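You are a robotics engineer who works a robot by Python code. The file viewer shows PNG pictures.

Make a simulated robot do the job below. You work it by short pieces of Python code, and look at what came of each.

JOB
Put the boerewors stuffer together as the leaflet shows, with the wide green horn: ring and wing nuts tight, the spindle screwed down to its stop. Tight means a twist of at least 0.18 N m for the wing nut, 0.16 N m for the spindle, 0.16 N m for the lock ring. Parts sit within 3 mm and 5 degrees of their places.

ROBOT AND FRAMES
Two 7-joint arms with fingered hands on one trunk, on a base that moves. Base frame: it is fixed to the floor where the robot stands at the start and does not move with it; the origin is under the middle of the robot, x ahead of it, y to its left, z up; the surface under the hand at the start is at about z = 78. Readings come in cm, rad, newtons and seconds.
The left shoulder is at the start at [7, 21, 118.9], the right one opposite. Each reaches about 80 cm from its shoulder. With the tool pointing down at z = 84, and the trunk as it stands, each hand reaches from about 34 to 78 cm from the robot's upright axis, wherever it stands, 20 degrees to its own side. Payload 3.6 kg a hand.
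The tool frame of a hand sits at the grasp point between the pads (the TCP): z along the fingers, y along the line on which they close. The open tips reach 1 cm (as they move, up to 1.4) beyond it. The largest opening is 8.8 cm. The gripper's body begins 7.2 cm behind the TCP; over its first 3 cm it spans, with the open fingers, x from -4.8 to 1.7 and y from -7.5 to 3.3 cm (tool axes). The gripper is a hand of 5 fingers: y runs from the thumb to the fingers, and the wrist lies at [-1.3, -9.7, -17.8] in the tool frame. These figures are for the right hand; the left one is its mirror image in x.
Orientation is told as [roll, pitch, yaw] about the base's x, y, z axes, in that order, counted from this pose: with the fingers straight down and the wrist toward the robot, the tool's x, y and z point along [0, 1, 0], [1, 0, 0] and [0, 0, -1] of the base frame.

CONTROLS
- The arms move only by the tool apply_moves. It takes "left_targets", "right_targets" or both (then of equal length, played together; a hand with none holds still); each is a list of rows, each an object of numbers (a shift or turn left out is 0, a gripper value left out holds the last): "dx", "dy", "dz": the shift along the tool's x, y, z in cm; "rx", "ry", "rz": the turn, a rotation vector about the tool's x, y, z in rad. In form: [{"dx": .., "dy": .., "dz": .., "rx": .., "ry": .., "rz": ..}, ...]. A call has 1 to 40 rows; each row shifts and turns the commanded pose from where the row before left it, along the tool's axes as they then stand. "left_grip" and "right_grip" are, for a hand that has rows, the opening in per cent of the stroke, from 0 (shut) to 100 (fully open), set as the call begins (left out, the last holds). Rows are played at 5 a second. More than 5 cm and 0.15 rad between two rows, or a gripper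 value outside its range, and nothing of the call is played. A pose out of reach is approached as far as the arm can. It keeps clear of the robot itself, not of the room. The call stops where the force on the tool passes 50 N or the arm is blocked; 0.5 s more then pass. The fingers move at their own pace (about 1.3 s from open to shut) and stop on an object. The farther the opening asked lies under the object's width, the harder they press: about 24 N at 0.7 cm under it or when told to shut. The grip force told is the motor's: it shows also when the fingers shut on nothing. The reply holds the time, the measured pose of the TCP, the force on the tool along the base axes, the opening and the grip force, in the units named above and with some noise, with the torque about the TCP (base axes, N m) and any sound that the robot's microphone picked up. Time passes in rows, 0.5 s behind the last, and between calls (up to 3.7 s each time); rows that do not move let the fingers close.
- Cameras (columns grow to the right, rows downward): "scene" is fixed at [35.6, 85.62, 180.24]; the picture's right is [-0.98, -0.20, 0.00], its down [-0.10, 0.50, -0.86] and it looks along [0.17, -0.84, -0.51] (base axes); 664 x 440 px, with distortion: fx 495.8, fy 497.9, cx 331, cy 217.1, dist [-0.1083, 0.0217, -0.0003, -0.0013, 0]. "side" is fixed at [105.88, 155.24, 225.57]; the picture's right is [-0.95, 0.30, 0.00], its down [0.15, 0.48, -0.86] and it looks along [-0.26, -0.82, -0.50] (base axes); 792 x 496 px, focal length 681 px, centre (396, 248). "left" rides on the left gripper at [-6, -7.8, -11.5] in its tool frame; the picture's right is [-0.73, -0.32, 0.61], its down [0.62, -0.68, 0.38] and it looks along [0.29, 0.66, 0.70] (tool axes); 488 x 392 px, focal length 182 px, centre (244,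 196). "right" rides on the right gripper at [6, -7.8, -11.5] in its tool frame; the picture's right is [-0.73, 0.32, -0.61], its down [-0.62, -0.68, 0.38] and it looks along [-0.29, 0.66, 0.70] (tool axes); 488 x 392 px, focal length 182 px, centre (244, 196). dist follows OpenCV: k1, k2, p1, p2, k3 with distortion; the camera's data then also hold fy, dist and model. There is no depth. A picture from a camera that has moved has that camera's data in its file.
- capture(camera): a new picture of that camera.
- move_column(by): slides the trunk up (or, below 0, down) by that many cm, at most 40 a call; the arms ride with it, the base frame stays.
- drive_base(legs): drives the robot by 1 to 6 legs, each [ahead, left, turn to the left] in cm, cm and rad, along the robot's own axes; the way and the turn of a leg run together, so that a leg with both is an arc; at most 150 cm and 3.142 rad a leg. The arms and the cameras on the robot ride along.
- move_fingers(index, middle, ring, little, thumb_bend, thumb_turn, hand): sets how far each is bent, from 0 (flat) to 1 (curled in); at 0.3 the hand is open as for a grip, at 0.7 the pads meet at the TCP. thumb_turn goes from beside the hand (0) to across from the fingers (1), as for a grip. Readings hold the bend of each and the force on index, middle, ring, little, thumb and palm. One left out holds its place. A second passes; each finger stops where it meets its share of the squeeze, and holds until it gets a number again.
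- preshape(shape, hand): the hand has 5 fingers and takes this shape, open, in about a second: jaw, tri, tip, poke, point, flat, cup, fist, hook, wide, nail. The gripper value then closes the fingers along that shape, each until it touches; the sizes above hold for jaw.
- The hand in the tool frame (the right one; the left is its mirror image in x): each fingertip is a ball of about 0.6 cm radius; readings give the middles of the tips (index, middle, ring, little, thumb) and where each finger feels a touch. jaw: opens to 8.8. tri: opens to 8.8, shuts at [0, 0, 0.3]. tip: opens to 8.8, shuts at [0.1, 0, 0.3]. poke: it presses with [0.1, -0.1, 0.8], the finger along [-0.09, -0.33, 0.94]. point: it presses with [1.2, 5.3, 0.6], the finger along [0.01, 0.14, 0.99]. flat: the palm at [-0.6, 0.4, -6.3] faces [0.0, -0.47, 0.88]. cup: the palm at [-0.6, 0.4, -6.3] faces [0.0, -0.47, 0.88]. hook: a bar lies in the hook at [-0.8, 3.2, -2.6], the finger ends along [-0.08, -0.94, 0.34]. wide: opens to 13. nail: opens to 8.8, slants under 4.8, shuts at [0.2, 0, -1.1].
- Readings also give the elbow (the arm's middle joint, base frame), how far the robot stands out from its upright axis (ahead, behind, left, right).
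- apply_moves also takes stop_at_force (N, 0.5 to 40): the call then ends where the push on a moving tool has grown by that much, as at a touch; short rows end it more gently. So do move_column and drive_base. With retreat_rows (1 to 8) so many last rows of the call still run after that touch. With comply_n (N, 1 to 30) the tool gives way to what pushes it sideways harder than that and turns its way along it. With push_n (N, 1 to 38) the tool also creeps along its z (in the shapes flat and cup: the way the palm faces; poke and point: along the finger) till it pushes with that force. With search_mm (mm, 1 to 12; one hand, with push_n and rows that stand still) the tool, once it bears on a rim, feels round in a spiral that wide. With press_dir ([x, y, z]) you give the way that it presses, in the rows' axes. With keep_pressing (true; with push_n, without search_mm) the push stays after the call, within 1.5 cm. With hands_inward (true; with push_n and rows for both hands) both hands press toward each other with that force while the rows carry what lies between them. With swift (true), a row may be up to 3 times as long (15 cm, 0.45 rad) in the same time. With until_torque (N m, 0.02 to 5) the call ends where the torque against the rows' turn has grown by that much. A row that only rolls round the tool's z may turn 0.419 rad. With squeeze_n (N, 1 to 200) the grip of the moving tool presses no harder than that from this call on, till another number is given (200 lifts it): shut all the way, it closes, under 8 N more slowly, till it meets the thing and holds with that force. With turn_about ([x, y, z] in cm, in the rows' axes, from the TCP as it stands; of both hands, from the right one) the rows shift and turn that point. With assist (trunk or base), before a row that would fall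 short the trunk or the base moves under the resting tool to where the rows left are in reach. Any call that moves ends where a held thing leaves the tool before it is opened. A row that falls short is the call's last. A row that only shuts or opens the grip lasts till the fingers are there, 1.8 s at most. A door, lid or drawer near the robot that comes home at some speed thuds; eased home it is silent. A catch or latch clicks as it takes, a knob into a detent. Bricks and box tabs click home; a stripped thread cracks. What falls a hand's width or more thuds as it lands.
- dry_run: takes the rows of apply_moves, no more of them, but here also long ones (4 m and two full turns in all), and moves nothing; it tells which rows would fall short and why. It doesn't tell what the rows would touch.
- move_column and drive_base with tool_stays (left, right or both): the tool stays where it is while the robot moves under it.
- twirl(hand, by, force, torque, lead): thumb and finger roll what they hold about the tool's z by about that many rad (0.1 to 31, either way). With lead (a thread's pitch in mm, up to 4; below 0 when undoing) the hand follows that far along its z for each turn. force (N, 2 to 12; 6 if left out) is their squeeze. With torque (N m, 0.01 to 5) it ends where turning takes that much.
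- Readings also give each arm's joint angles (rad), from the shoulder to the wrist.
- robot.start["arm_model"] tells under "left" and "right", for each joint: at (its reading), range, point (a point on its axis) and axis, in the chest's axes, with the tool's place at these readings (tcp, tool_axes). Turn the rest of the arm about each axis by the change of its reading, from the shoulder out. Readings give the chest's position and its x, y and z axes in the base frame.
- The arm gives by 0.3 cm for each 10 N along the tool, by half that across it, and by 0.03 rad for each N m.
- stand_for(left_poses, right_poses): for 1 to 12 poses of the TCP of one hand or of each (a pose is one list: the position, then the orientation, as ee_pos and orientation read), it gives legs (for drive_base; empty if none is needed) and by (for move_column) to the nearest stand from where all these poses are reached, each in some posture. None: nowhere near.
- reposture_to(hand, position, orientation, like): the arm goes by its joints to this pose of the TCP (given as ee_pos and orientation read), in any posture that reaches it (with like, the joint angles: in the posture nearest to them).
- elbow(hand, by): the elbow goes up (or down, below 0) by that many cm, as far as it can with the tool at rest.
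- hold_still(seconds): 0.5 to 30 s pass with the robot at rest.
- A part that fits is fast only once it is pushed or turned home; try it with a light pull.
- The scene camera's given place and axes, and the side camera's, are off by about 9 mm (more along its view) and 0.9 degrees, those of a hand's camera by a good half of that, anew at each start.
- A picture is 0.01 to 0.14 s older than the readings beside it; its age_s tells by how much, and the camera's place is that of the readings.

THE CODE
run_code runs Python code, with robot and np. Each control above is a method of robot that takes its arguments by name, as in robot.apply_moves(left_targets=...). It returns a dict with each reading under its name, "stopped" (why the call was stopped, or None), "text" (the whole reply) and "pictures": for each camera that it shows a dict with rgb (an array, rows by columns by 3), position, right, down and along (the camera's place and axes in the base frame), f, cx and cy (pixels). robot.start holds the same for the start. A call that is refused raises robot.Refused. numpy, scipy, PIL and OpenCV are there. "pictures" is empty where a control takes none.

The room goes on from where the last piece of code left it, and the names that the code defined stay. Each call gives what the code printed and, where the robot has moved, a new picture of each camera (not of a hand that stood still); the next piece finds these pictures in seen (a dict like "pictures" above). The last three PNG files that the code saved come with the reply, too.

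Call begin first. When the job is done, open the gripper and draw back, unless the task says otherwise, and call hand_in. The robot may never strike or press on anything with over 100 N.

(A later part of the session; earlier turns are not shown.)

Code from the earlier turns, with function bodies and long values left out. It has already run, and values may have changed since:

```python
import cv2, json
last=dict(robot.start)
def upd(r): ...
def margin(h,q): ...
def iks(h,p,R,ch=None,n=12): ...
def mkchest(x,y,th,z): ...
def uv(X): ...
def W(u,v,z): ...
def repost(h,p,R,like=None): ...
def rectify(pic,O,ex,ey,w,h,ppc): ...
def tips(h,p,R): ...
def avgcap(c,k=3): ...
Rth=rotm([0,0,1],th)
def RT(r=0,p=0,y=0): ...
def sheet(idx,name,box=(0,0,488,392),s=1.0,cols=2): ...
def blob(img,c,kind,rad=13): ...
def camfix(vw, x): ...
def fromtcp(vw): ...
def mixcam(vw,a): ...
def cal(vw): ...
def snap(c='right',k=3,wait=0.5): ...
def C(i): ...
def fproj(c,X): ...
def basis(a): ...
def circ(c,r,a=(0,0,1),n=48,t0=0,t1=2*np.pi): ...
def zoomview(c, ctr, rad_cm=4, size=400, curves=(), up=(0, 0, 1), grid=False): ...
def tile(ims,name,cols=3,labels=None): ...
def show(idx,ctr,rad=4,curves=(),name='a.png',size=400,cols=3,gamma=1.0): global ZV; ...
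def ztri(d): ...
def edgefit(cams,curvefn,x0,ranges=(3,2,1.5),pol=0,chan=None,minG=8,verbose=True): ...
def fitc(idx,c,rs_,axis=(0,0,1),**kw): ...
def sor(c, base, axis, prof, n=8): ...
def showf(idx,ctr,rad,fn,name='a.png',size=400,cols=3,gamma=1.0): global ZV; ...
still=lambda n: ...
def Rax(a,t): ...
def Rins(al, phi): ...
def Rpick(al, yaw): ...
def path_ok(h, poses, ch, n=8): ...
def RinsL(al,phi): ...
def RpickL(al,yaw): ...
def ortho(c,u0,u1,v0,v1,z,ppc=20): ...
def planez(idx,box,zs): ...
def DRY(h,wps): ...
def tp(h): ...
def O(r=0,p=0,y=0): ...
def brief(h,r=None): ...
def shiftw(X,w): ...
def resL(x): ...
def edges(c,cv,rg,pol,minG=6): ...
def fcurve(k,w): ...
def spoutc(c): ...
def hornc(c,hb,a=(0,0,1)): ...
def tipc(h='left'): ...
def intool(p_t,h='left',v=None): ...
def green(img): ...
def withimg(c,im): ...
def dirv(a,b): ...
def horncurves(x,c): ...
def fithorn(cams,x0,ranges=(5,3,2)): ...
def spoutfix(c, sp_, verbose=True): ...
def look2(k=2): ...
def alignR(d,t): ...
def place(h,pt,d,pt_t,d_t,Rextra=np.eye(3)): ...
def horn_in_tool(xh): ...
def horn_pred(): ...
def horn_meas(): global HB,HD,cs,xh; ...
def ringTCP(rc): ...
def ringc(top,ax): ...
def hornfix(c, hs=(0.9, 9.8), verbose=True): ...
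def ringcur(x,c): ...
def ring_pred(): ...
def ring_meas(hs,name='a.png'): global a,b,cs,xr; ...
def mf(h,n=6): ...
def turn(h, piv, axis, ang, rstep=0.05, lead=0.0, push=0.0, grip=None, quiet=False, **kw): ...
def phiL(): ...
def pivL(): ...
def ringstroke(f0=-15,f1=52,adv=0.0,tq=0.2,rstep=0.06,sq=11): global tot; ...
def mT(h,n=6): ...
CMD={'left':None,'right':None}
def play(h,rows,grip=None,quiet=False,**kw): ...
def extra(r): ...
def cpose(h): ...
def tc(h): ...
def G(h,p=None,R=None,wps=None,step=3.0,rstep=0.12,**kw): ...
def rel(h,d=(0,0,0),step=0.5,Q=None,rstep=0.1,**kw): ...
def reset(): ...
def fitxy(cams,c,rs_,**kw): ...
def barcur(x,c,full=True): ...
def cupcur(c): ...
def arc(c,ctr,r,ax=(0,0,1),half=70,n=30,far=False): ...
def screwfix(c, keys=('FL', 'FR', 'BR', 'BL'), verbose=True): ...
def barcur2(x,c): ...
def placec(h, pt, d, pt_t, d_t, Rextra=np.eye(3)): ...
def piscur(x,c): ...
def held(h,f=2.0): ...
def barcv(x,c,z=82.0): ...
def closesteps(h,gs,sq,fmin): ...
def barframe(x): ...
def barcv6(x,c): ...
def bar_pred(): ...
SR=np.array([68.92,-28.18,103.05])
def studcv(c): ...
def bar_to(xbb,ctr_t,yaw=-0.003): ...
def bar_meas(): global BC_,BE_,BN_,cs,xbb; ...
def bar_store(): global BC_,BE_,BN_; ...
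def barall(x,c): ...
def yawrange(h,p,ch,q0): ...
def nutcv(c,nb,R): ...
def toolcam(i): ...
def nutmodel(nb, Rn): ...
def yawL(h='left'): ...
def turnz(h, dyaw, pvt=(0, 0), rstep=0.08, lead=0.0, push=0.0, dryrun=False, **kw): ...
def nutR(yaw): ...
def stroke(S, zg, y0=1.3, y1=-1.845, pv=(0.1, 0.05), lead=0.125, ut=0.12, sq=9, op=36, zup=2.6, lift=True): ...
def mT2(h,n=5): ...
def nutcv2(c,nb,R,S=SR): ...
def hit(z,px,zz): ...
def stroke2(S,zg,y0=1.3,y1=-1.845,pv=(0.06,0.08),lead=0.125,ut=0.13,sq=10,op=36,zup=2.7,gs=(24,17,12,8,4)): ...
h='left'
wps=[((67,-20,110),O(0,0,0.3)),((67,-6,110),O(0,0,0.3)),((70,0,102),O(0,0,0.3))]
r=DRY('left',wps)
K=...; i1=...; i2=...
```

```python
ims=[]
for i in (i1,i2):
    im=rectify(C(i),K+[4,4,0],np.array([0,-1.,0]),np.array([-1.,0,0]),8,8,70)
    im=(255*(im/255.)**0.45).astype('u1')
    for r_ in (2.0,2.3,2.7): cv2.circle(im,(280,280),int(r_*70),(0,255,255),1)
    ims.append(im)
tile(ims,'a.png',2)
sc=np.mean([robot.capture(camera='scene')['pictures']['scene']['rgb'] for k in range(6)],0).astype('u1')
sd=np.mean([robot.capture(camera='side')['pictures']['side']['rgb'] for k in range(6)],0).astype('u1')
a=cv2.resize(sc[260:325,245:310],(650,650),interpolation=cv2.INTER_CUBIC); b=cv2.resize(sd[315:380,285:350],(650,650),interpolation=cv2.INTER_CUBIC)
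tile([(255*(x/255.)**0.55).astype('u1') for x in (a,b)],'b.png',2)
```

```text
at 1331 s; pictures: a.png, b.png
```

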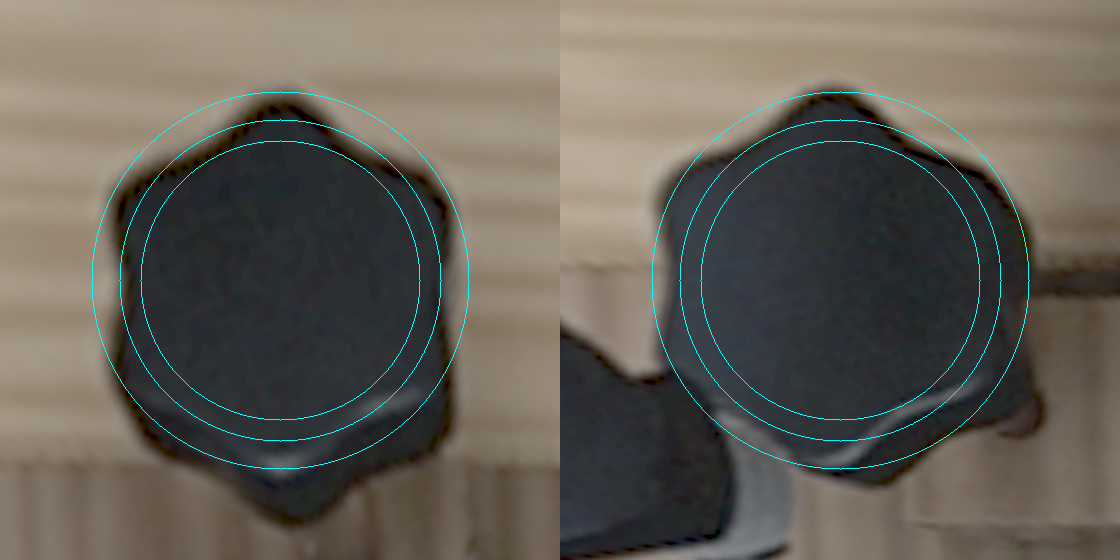

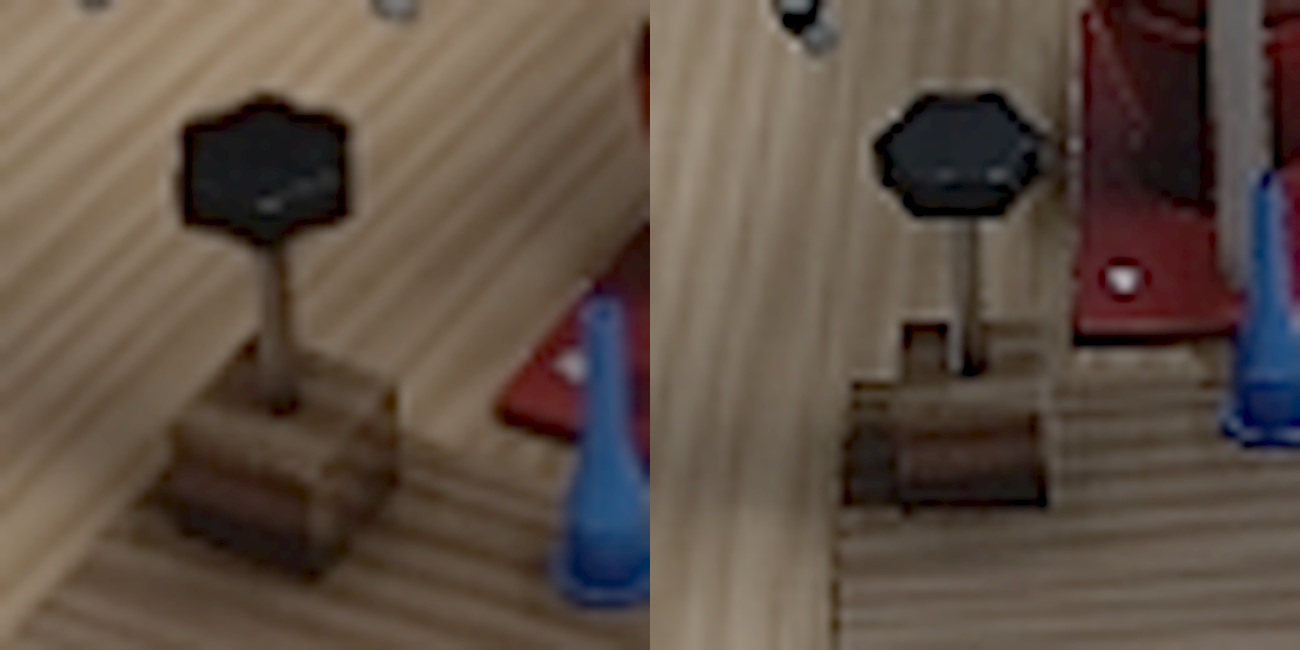

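```python
def knob(c,ph=0.0,ax=(0,0,1),n=73,r0=2.42,a=0.19):
    t=np.linspace(0,2*np.pi,n); r_=r0+a*np.cos(6*(t-ph)); return np.array(c)+np.c_[r_*np.cos(t),r_*np.sin(t),0*t]
CMD['left']=None
G('left',(77.95,-4.25,94.2),O(0,0,0.524),step=1.0,grip=76,stop_at_force=3)
i1=snap('left',3,0.5)
showf([i1],K,5,lambda c:[knob(K),knob(K-[0,0,1.3])]+tipc(),'a.png',700,gamma=0.5)
print(last['left_fingertips'])
```

```text
left t 1333.0 uvz [77.81 -4.25 94.03] ori [-0.001  0.002  0.529] F [ 0.1  0.4 -0.2] T [ 0.01  0.02 -0.02] w 6.85 gf 0.0 ff [0.0, 0.1, 0.1, 0.1, 0.1, 0.1] q [ 1.6  0.7 -2.1  1.2  1.1 -0.8  1.4]  
[[-0.68, 3.91, 0.27], [0.65, 3.95, 0.35], [2.11, -0.56, -4.65], [3.0, -0.73, -5.06], [-0.01, -4.0, 0.32]]
at 1333 s; pictures: scene, left, side, a.png
```

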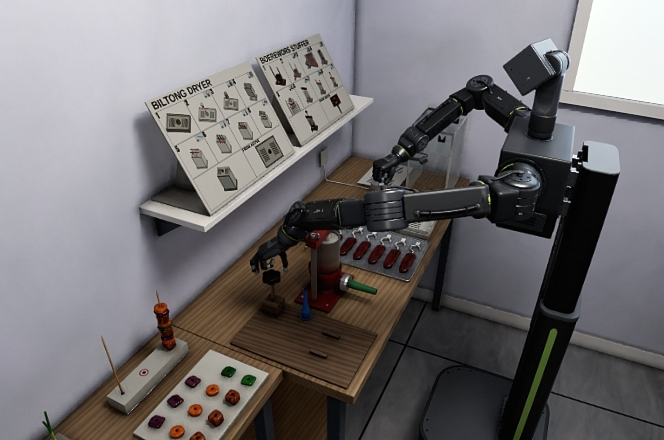

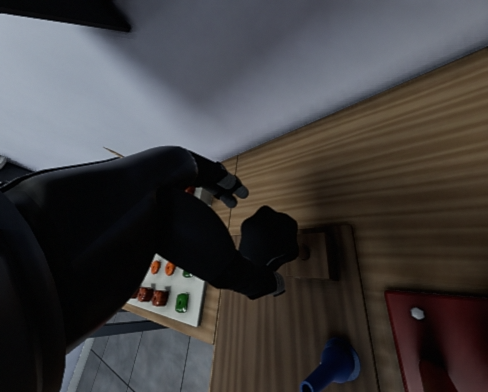

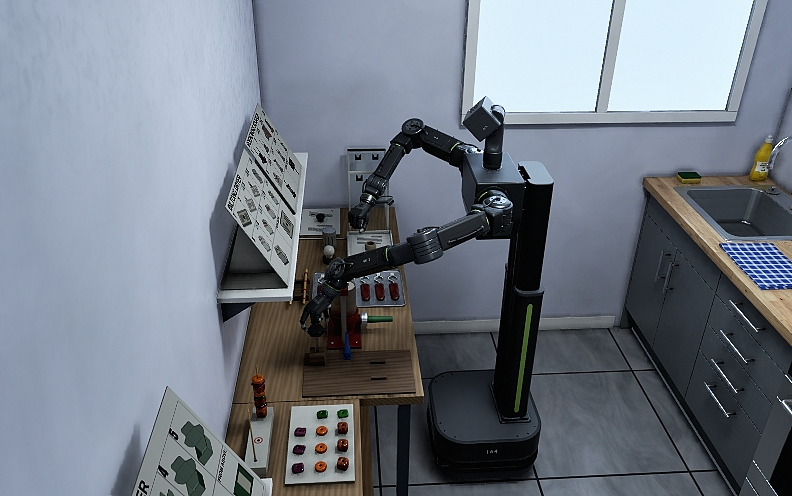

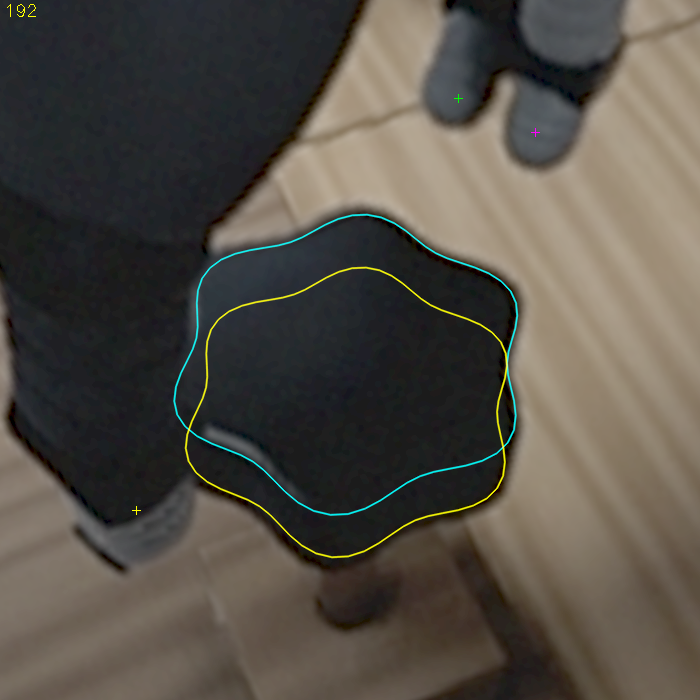

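```python
CMD['left']=None
r=G('left',(77.97,-4.25,91.62),O(0,0,0.524),step=0.5,stop_at_force=3)
i1=snap('left',3,0.5)
p,R=tp('left'); print('knob in tool',R.T@(K-[0,0,0.78]-p))
showf([i1],K,5,lambda c:[knob(K),knob(K-[0,0,1.5])]+tipc(),'a.png',600,gamma=0.5)
```

```text
left t 1335.1 uvz [78.13 -4.23 91.89] ori [ 0.001 -0.004  0.523] F [ 0.3 -1.2 -0.9] T [-0.    0.02 -0.01] w 6.85 gf 0.0 ff [0.0, 0.0, 0.0, 0.1, 0.0, 0.1] q [ 1.5  0.7 -2.1  1.1  1.  -0.8  1.4]  
knob in tool [ 0.086 -0.2    0.539]
at 1336 s; pictures: scene, left, side, a.png
```

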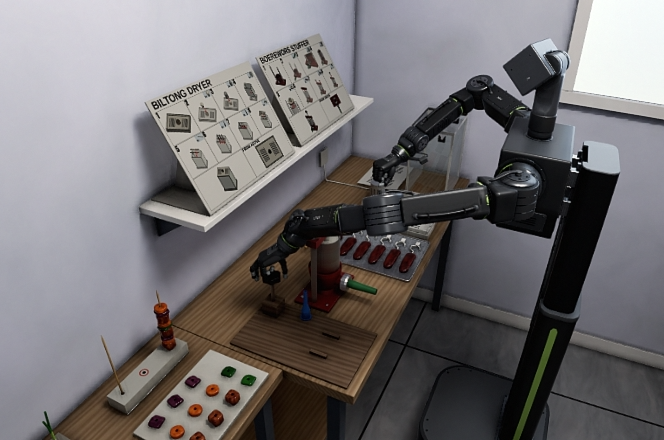

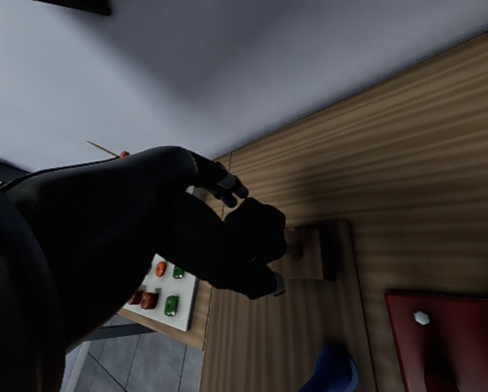

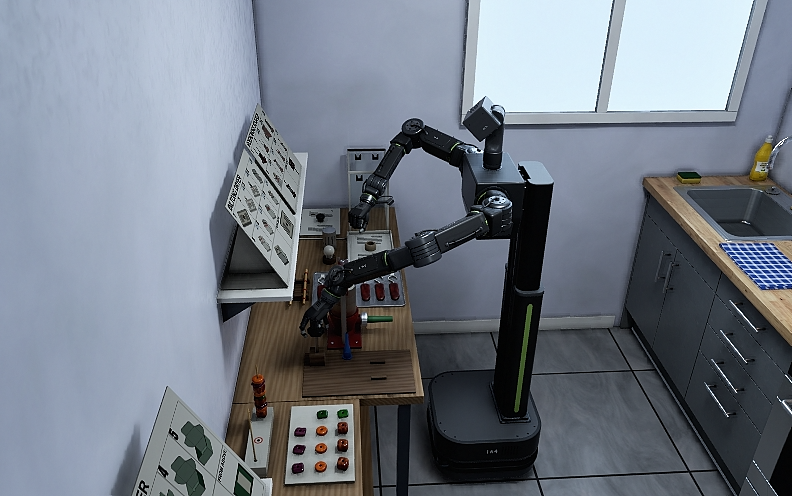

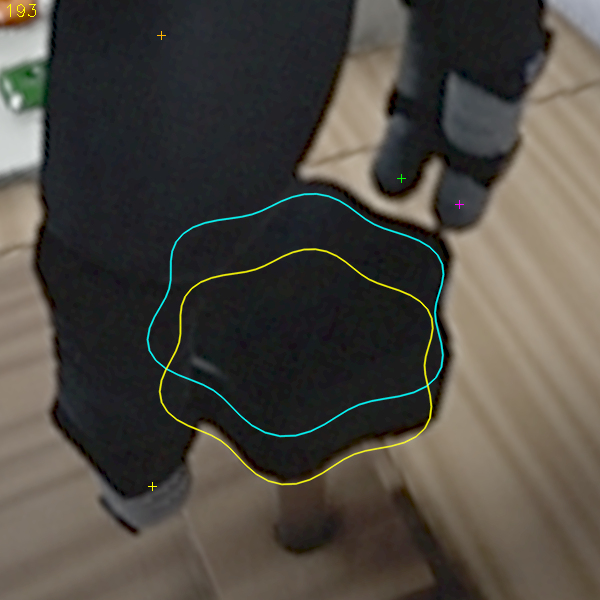

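```python
closesteps('left',(66,60,56,53,50,47,44),15,8)
brief('left'); mf('left',4); print(last['left_fingertips'])
i1=snap('left',3,0)
showf([i1],K,5,lambda c:[knob(K),knob(K-[0,0,1.5])]+tipc(),'a.png',600,gamma=0.5)
```

```text
66 w 6.04 gf 0.1 [0.0, 0.0, 0.1, 0.0, 0.1, 0.1] None
60 w 5.37 gf 0.1 [0.1, 0.0, 0.0, 0.1, 0.1, 0.1] None
56 w 4.93 gf 0.1 [0.1, 0.0, 0.0, 0.0, 0.1, 0.1] None
53 w 4.65 gf 1.7 [1.1, 1.5, 0.1, 0.0, 2.6, 0.1] [[-0.57, 2.52, 0.45], [0.63, 2.47, 0.43], None, None, [0.02, -2.39, 0.28]]
50 w 4.51 gf 5.5 [2.3, 2.9, 0.0, 0.0, 5.0, 0.0] [[-0.6, 2.49, 0.5], [0.62, 2.44, 0.45], None, None, [0.04, -2.41, 0.33]]
47 w 4.38 gf 8.7 [4.3, 4.7, 0.0, 0.0, 8.7, 0.0] [[-0.62, 2.41, 0.36], [0.74, 2.51, 0.21], None, None, [-0.01, -2.43, 0.31]]
left t 1343.0 uvz [78.15 -4.26 91.89] ori [ 0.001 -0.004  0.523] F [0.5 0.6 0.7] T [ 0.   -0.02  0.  ] w 4.38 gf 8.7 ff [4.3, 4.7, 0.0, 0.0, 8.7, 0.0] q [ 1.5  0.7 -2.1  1.1  1.  -0.8  1.4]  
   mean F [-0.17 -0.19  0.02] uvz [78.14 -4.25 91.89] T [0.01 0.   0.04]
[[-0.64, 2.87, 0.34], [0.81, 2.87, 0.31], [2.22, -0.32, -5.56], [3.13, -0.41, -5.89], [0.01, -2.85, 0.21]]
at 1344 s; pictures: scene, left, side, a.png
```

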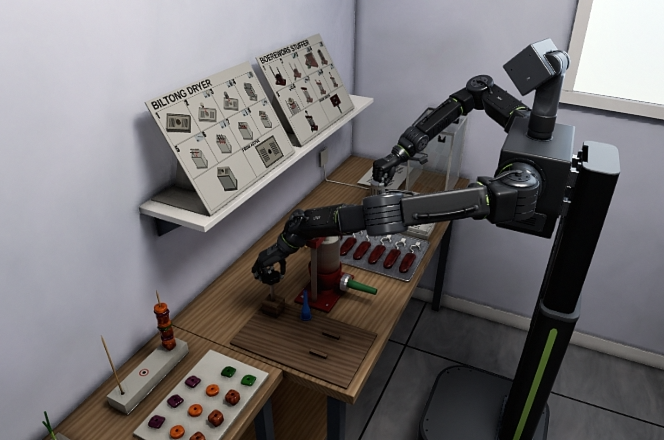

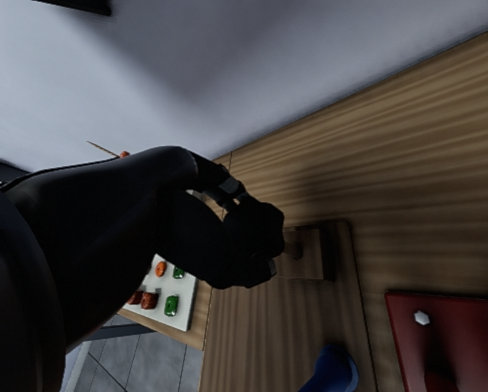

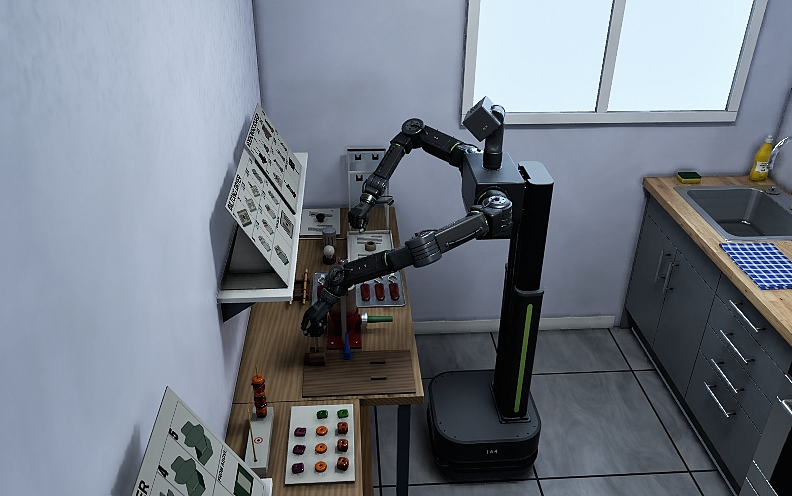

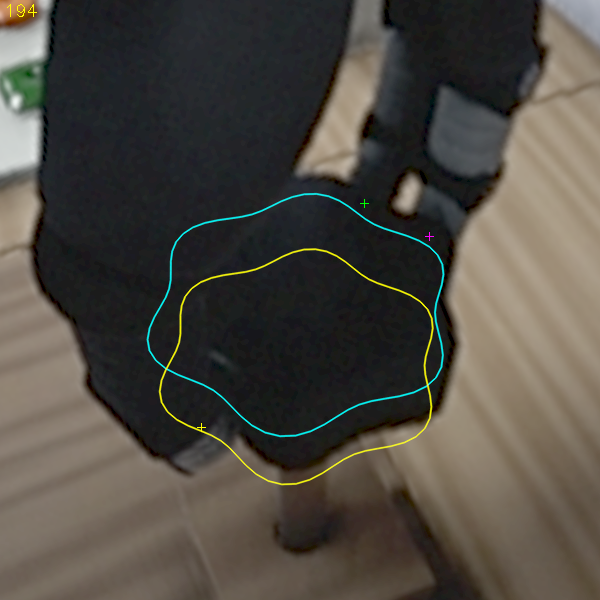

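```python
closesteps('left',(43,),15,20)
r=rel('left',(0,0,1.5),step=0.3,stop_at_force=5); mf('left',4)
if not r['stopped']:
    r=rel('left',(0,0,4.0),step=0.4,stop_at_force=5); mf('left',4)
i1=snap('left',3,0)
p,R=tp('left')
showf([i1],p-[0,0,7],9,lambda c:sor(c,p,-R[:,2],[(-12.3,0.5),(-1.3,0.5)])+[circ(p-[0,0,12.3],0.5)],'a.png',600,gamma=0.5)
sc=np.mean([robot.capture(camera='scene')['pictures']['scene']['rgb'] for k in range(6)],0).astype('u1')
sd=np.mean([robot.capture(camera='side')['pictures']['side']['rgb'] for k in range(6)],0).astype('u1')
a=cv2.resize(sc[245:325,235:315],(640,640),interpolation=cv2.INTER_CUBIC); b=cv2.resize(sd[300:380,275:355],(640,640),interpolation=cv2.INTER_CUBIC)
tile([(255*(x/255.)**0.55).astype('u1') for x in (a,b)],'b.png',2)
```

```text
43 w 4.23 gf 15.0 [6.8, 7.2, 0.0, 0.1, 14.0, 0.1] [[-0.59, 2.57, 0.38], [0.68, 2.46, 0.27], None, None, [-0.03, -2.41, 0.31]]
left t 1346.5 uvz [77.96 -4.16 93.33] ori [ 0.001 -0.004  0.523] F [ 0.1  0.3 -0.4] T [ 0.03 -0.   -0.01] w 4.21 gf 14.9 ff [6.9, 7.4, 0.1, 0.1, 14.0, 0.0] q [ 1.6  0.7 -2.1  1.2  1.1 -0.8  1.4]  
   mean F [ 0.32  0.18 -0.98] uvz [77.95 -4.15 93.31] T [-0.03 -0.05  0.01]
left t 1349.8 uvz [77.96 -4.37 97.18] ori [ 0.001 -0.004  0.523] F [ 0.1  0.2 -2.1] T [-0.01  0.01 -0.01] w 4.21 gf 14.3 ff [6.9, 7.3, 0.0, 0.0, 14.0, 0.1] q [ 1.6  0.7 -2.1  1.2  1.1 -0.9  1.3]  
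   mean F [ 0.18  0.05 -1.41] uvz [77.97 -4.37 97.17] T [ 0.   -0.01 -0.01]
at 1351 s; pictures: scene, left, side, a.png, b.png
```

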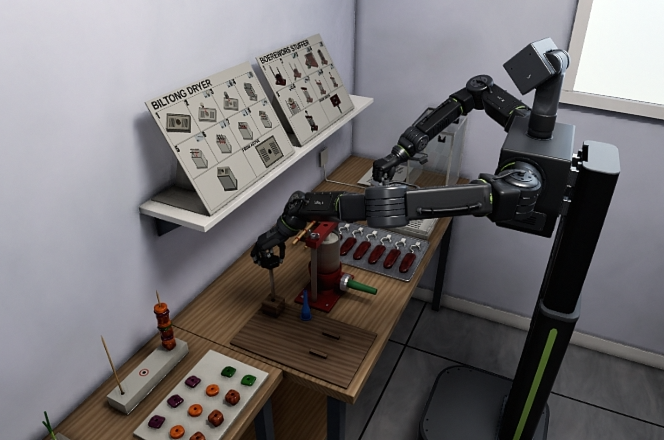

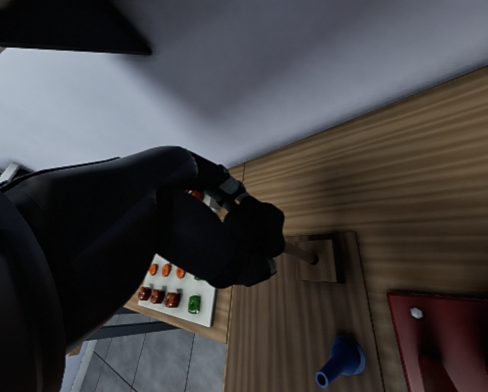

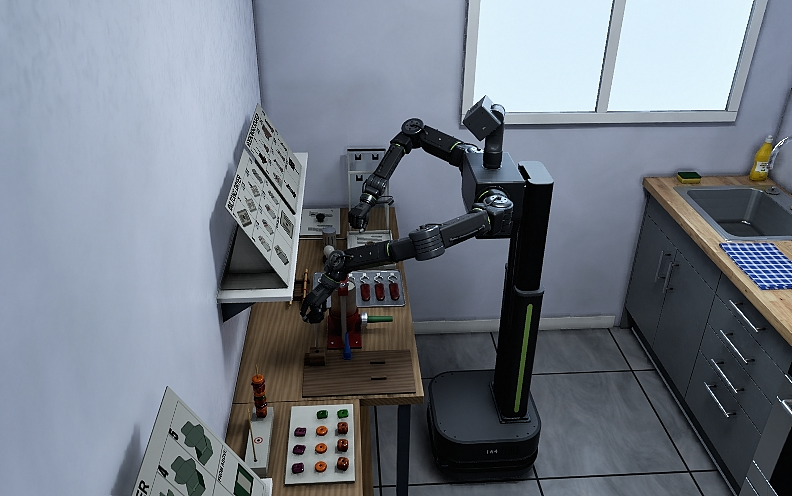

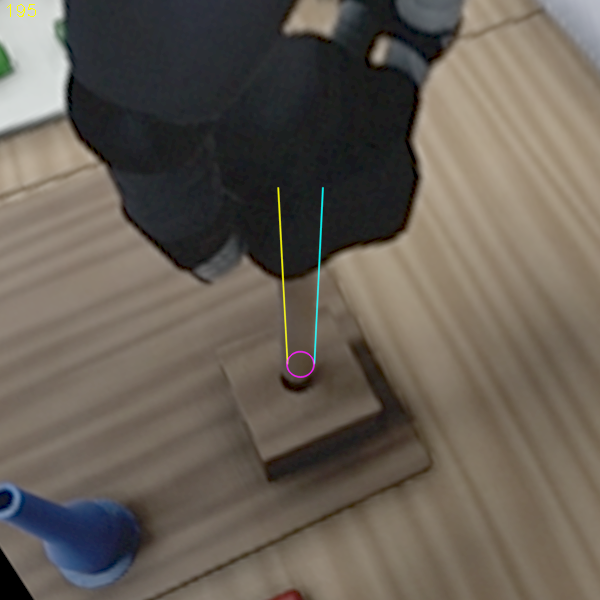

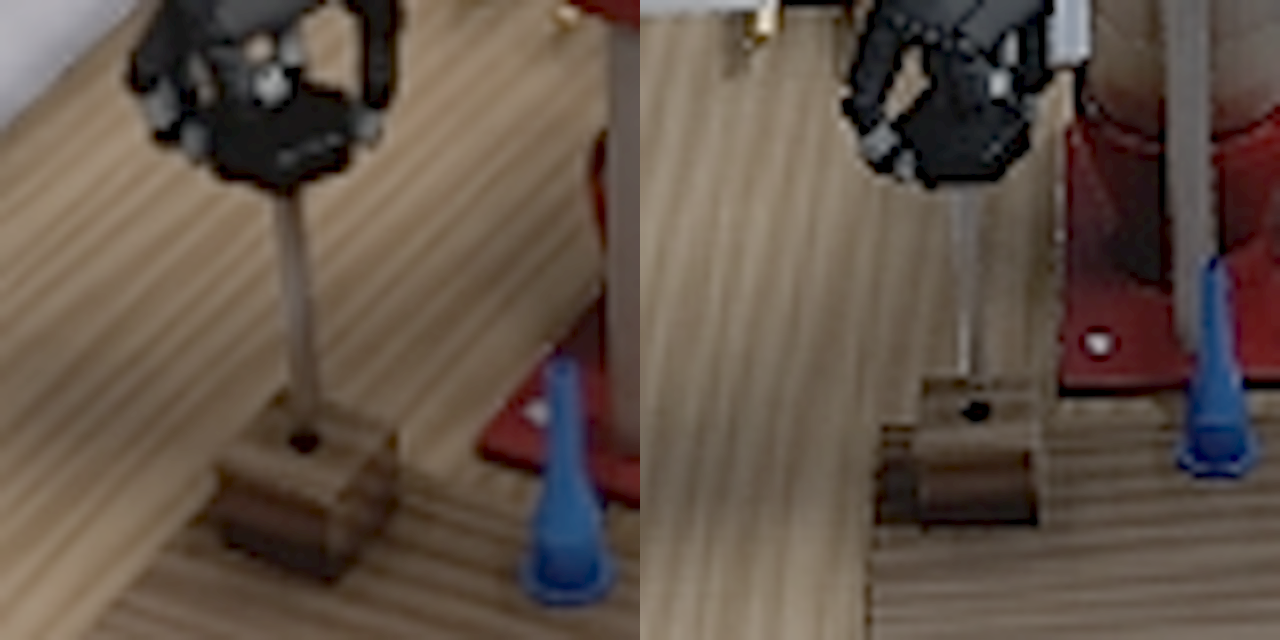

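```python
G('left',wps=[((76.5,-3.5,102),O(0,0,0.52)),((71,-2,107.5),O(0,0,0.4))],step=1.2,rstep=0.05)
r=upd(robot.hold_still(seconds=0.5)); print([l for l in r['text'].split('\n') if l.startswith(('trunk','chest','robot'))])
cp=Rth.T@np.array(last['chest position']); print(cp)
for zc in (132,136,139.5):
    for zt in (115,111):
        print(zc,zt,yawrange('left',(68.95,-20.75,zt),mkchest(cp[0],cp[1],0.0,zc),last['left_joint angles']))
```

```text
left t 1353.6 uvz [ 71.01  -1.89 107.86] ori [ 0.    -0.005  0.402] F [ 0.1 -0.6 -1.1] T [ 0.   -0.01  0.  ] w 4.2 gf 14.1 ff [7.6, 7.6, 0.0, 0.0, 14.5, 0.0] q [ 1.9  1.1 -2.   1.6  1.1 -1.1  1.2]  
['trunk travel left (down, up): [-79.7, 14.3]', 'robot x, y, heading: [2.24, -40.37, -0.236]', 'chest position: [2.21, -40.1, 126.16]', 'chest axes: [[0.9726, -0.2323, -0.003], [0.2323, 0.9726, -0.0005], [0.003, -0.0002, 1.0]]']
[ 11.448 -38.495 126.16 ]
132 115 [1.4, -1.7]
132 111 [1.4, -1.8]
136 115 [1.4, -1.8]
136 111 [1.5, -1.8]
139.5 115 [1.5, -1.8]
139.5 111 [1.5, -1.9]
at 1354 s; pictures: scene, left, side
```

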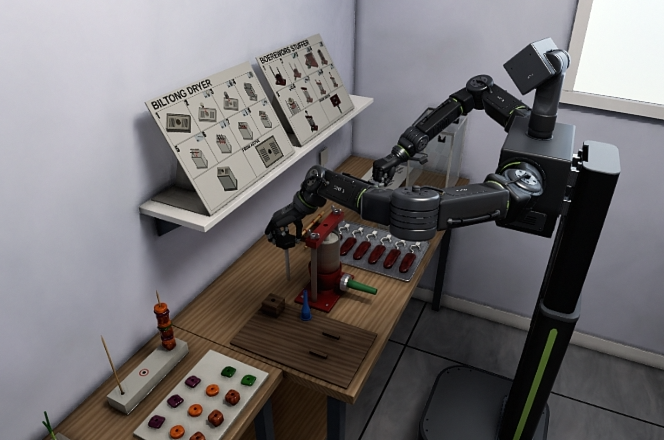

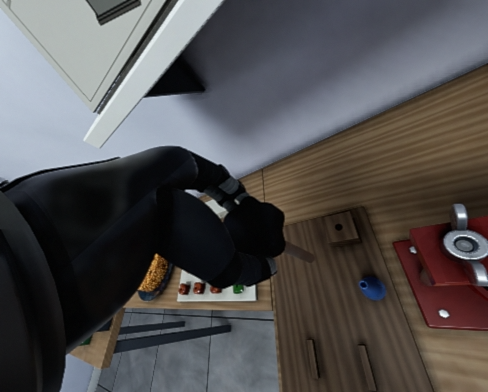

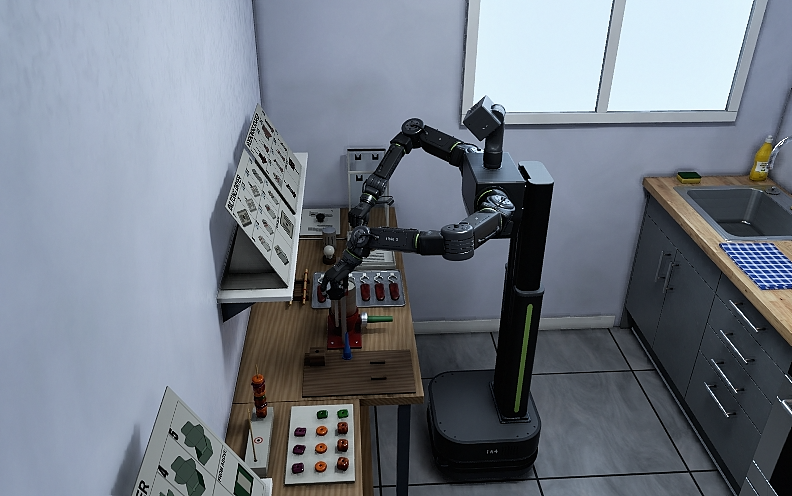

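```python
r=upd(robot.move_column(by=11)); reset(); brief('left'); brief('right'); extra(r)
wps=[((62.0,-38.5,102.7),O(0,-0.3,0.95))]
r=DRY('right',wps)
if 'every row' in r['text']:
    G('right',wps=wps,step=2)
i1=snap('left',3,0.5); i2=snap('right',3,0)
H=np.array([68.95,-20.75,102.2])
p,R=tp('left')
showf([i1,i2],H,4,lambda c:[circ(H,0.65)],'a.png',500,gamma=0.6)
showf([i1,i2],p-[0,0,9],6,lambda c:sor(c,p,-R[:,2],[(-12.8,0.5),(-1.3,0.5)])+[circ(p-[0,0,12.8],0.5)],'b.png',600,gamma=0.6)
```

```text
left t 1356.1 uvz [ 70.99  -1.8  118.75] ori [ 0.002 -0.003  0.402] F [ 0.8  0.4 -1.2] T [0.01 0.02 0.01] w 4.19 gf 13.8 ff [7.2, 7.6, 0.0, 0.1, 14.1, 0.0] q [ 1.9  1.1 -2.   1.6  1.1 -1.1  1.2]  
right t 1356.1 uvz [ 62.67 -49.22 113.62] ori [ 0.001 -0.298  0.949] F [-0.1  0.5 -0.6] T [-0.    0.02 -0.01] w 0.0 gf 0.1 ff [0.0, 0.0, 0.1, 0.1, 0.0, 0.1] q [ 1.8  0.9 -2.2  2.   1.3 -0.2  0.3]  
4 rows: ['every row is in reach']
right t 1359.0 uvz [ 62.12 -38.53 102.7 ] ori [-0.    -0.299  0.948] F [0.3 0.1 0.1] T [ 0.01  0.02 -0.01] w 0.0 gf 0.0 ff [0.1, 0.0, 0.0, 0.1, 0.0, 0.0] q [ 1.2  0.6 -1.7  1.8  0.6 -0.4  0.7]
at 1359 s; pictures: scene, right, left, side, a.png, b.png
```

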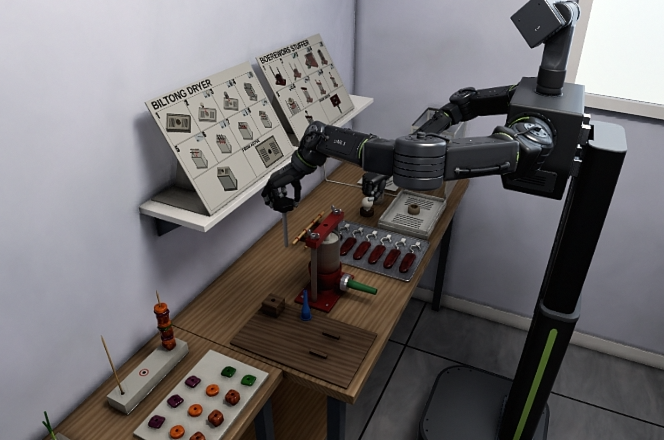

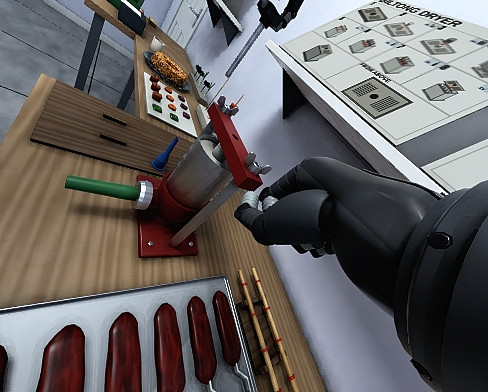

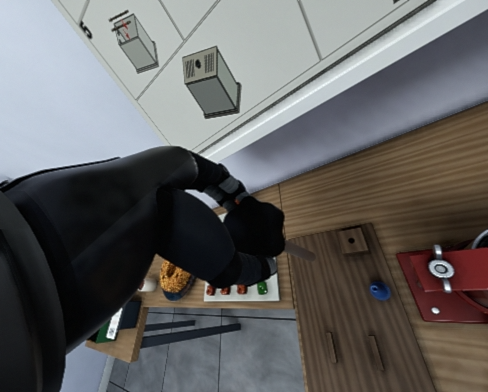

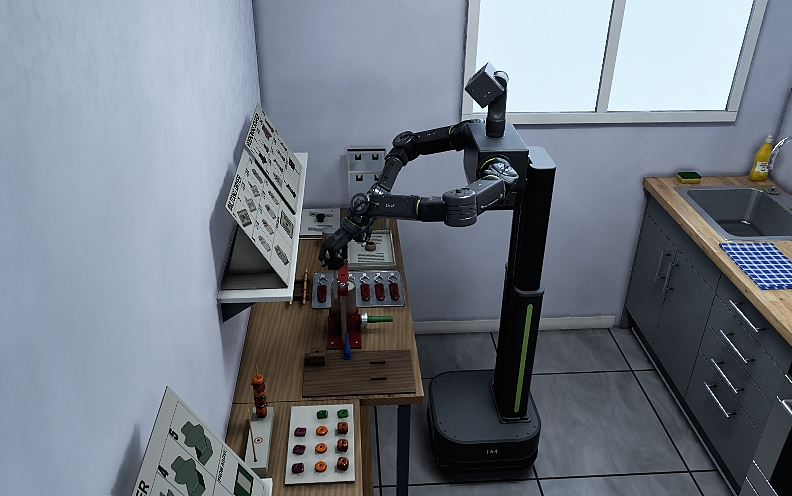

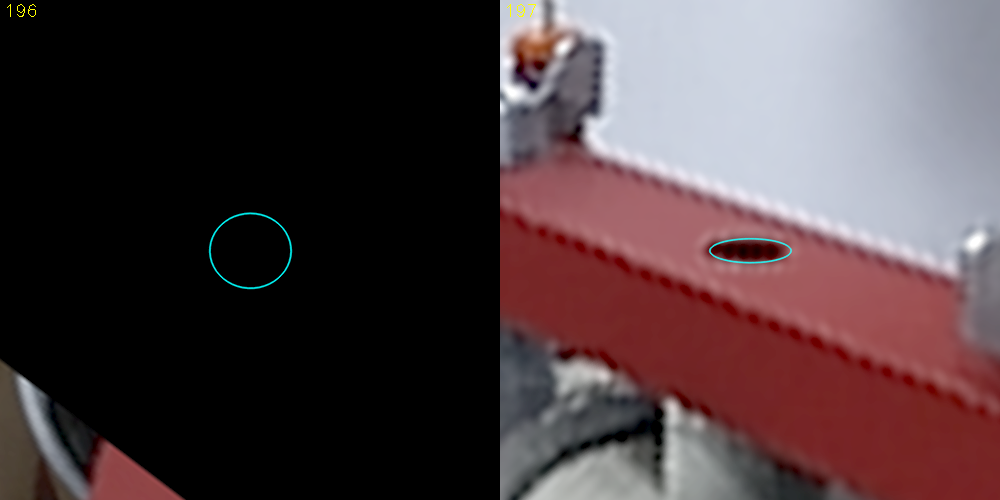

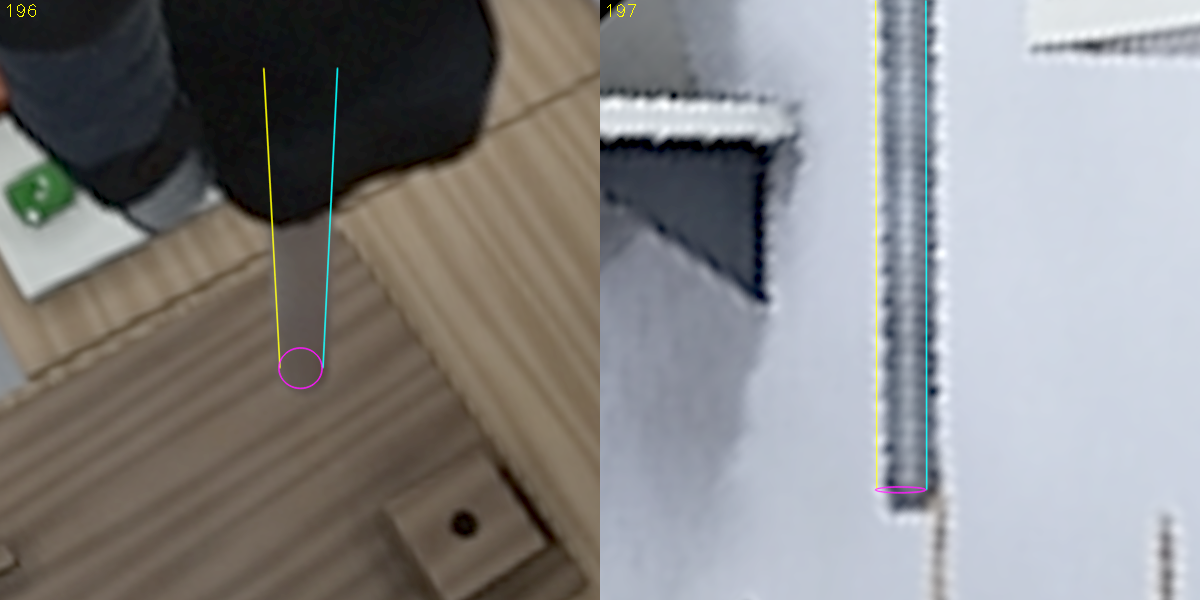

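```python
wps=[((66,-8,119.3),O(0,0,0.4)),((65.5,-17,119.3),O(0,0,0.7)),((68.85,-20.75,118.3),O(0,0,1.25))]
r=DRY('left',wps)
if 'every row' in r['text'] and held('left'):
    G('left',wps=wps,step=1.5,rstep=0.08)
    G('left',(68.85,-20.75,116.5),O(0,0,1.25),step=0.5,stop_at_force=2.5)
    i1=snap('left',3,0.5); i2=snap('right',3,0)
    p,R=tp('left'); tipp=p+13.15*R[:,2]
    spin=lambda c:sor(c,p,-R[:,2],[(-13.15,0.55),(-1.3,0.55)])+[circ(tipp,0.55),circ(H,0.65)]
    showf([i1,i2],H+[0,0,1],3,spin,'a.png',600,gamma=0.6)
    showf([i1,i2],H+[0,0,7],9,spin,'b.png',600,gamma=0.6)
```

```text
8 rows: ['every row is in reach']
left t 1364.7 uvz [ 68.68 -20.59 118.33] ori [ 0.    -0.005  1.243] F [-0.3 -0.6 -0.7] T [ 0.01  0.01 -0.01] w 4.16 gf 13.0 ff [6.6, 7.4, 0.0, 0.0, 13.7, 0.1] q [ 2.1  0.2 -2.4  1.5  1.7 -1.4  2.3]  
left t 1366.0 uvz [ 68.78 -20.62 116.62] ori [ 0.    -0.005  1.243] F [ 0.1  0.2 -1.7] T [-0.02  0.04  0.01] w 4.14 gf 12.4 ff [5.9, 6.6, 0.0, 0.1, 12.3, 0.0] q [ 2.1  0.2 -2.4  1.5  1.7 -1.4  2.3]
at 1366 s; pictures: scene, left, side, a.png, b.png
```

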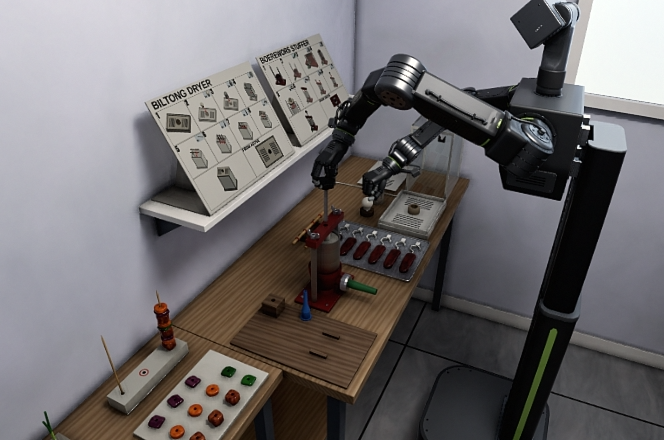

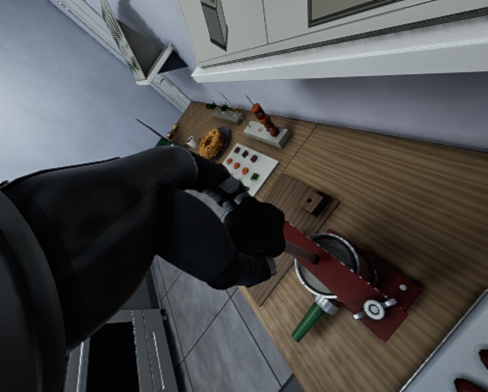

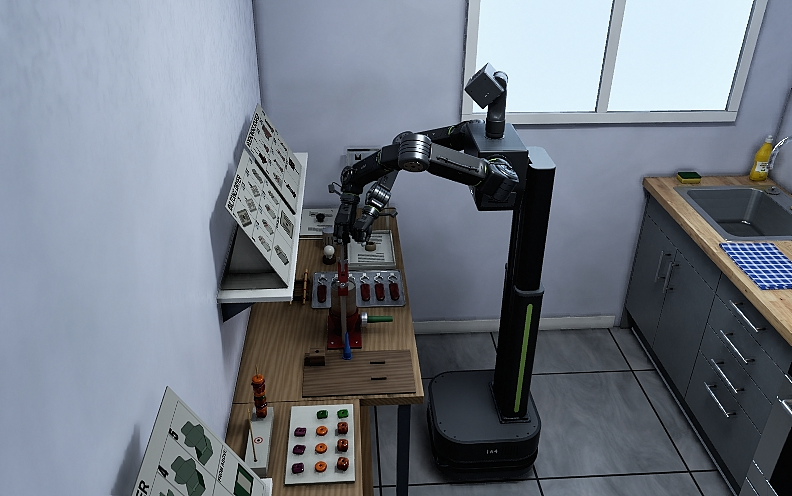

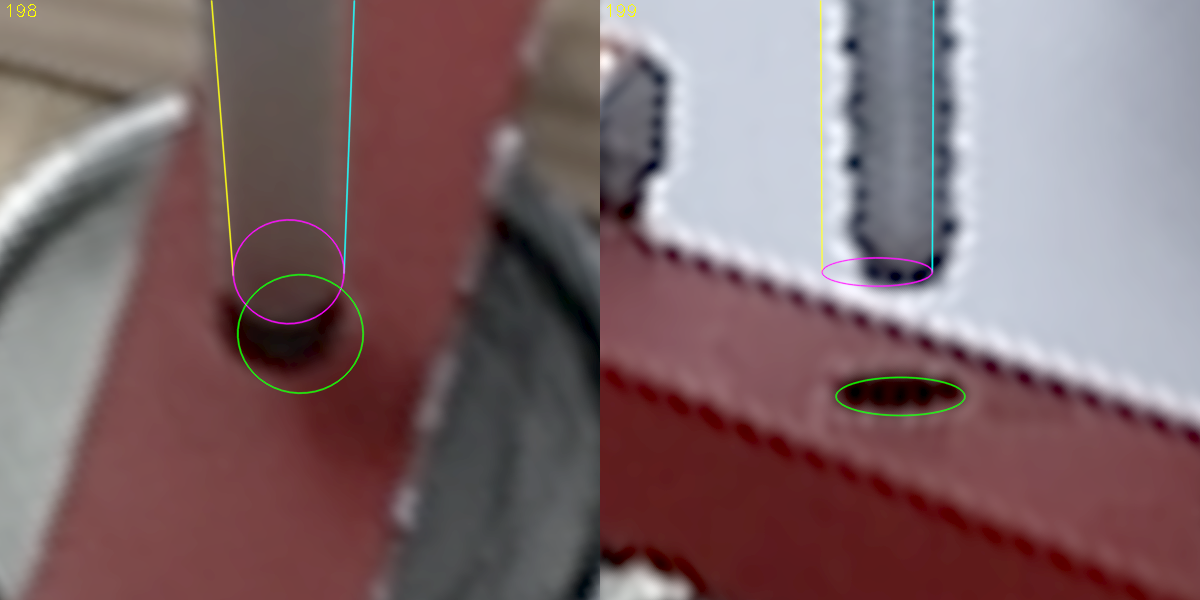

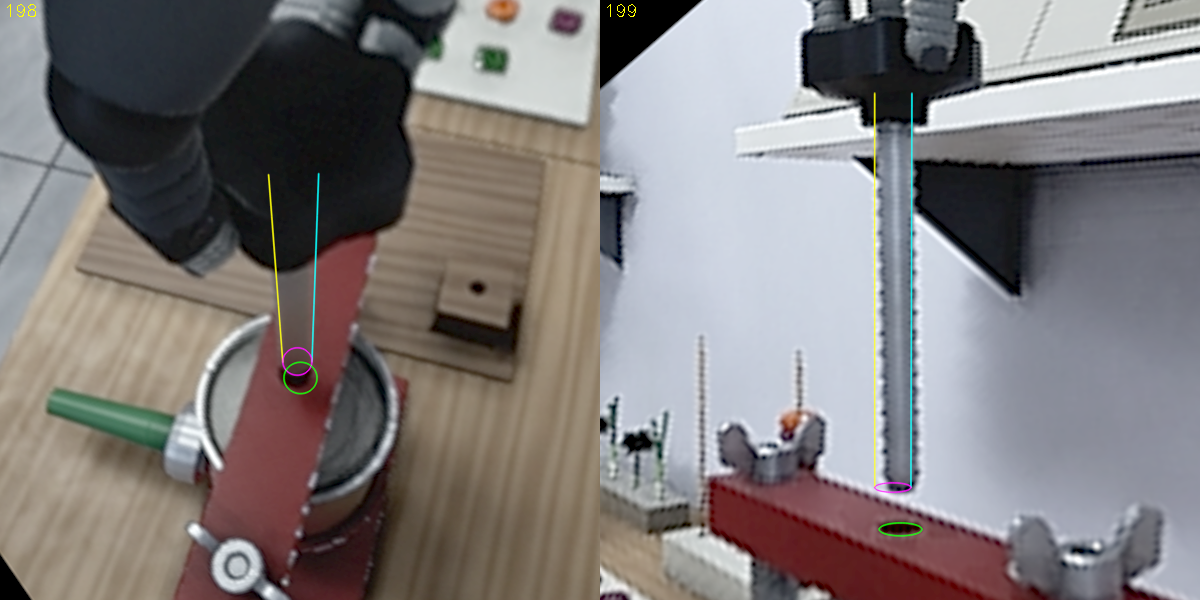

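```python
f0=mf('left',4)
r=rel('left',(0,0,-0.9),step=0.2,stop_at_force=2.5)
if not r['stopped']: r=rel('left',(0,0,-2.0),step=0.1,stop_at_force=2.5)
mf('left',4)
i1=snap('left',3,0.5); i2=snap('right',3,0)
p,R=tp('left'); tipp=p+13.15*R[:,2]; print(tipp)
showf([i1,i2],H+[0,0,0],3,spin,'a.png',600,gamma=0.6)
showf([i1,i2],H+[0,0,5],10,spin,'b.png',600,gamma=0.6)
```

```text
mean F [-0.08  0.17 -1.17] uvz [ 68.77 -20.65 116.64] T [0.03 0.04 0.02]
left t 1368.7 uvz [ 68.58 -20.79 115.75] ori [ 0.    -0.005  1.243] F [ 0.7  1.  -1.2] T [-0.01 -0.    0.01] w 4.14 gf 12.4 ff [5.9, 6.8, 0.1, 0.0, 12.3, 0.1] q [ 2.1  0.2 -2.4  1.5  1.6 -1.4  2.3]  
left t 1369.9 uvz [ 68.76 -20.79 115.41] ori [-0.001 -0.007  1.243] F [ 1.8 -0.5 -1.8] T [ 0.08 -0.01 -0.01] w 4.14 gf 12.3 ff [6.3, 6.1, 0.1, 0.1, 12.0, 0.0] q [ 2.   0.2 -2.4  1.5  1.6 -1.4  2.4] STOP stopped in row 3 (left hand): the force on the tool changed by as much as was asked; the commanded pose now lies on the row's line, as far along as the tool got
   mean F [ 2.99 -1.59 -2.13] uvz [ 68.75 -20.8  115.41] T [ 0.07  0.02 -0.03]
[ 68.788 -20.714 102.26 ]
at 1371 s; pictures: scene, left, side, a.png, b.png
```

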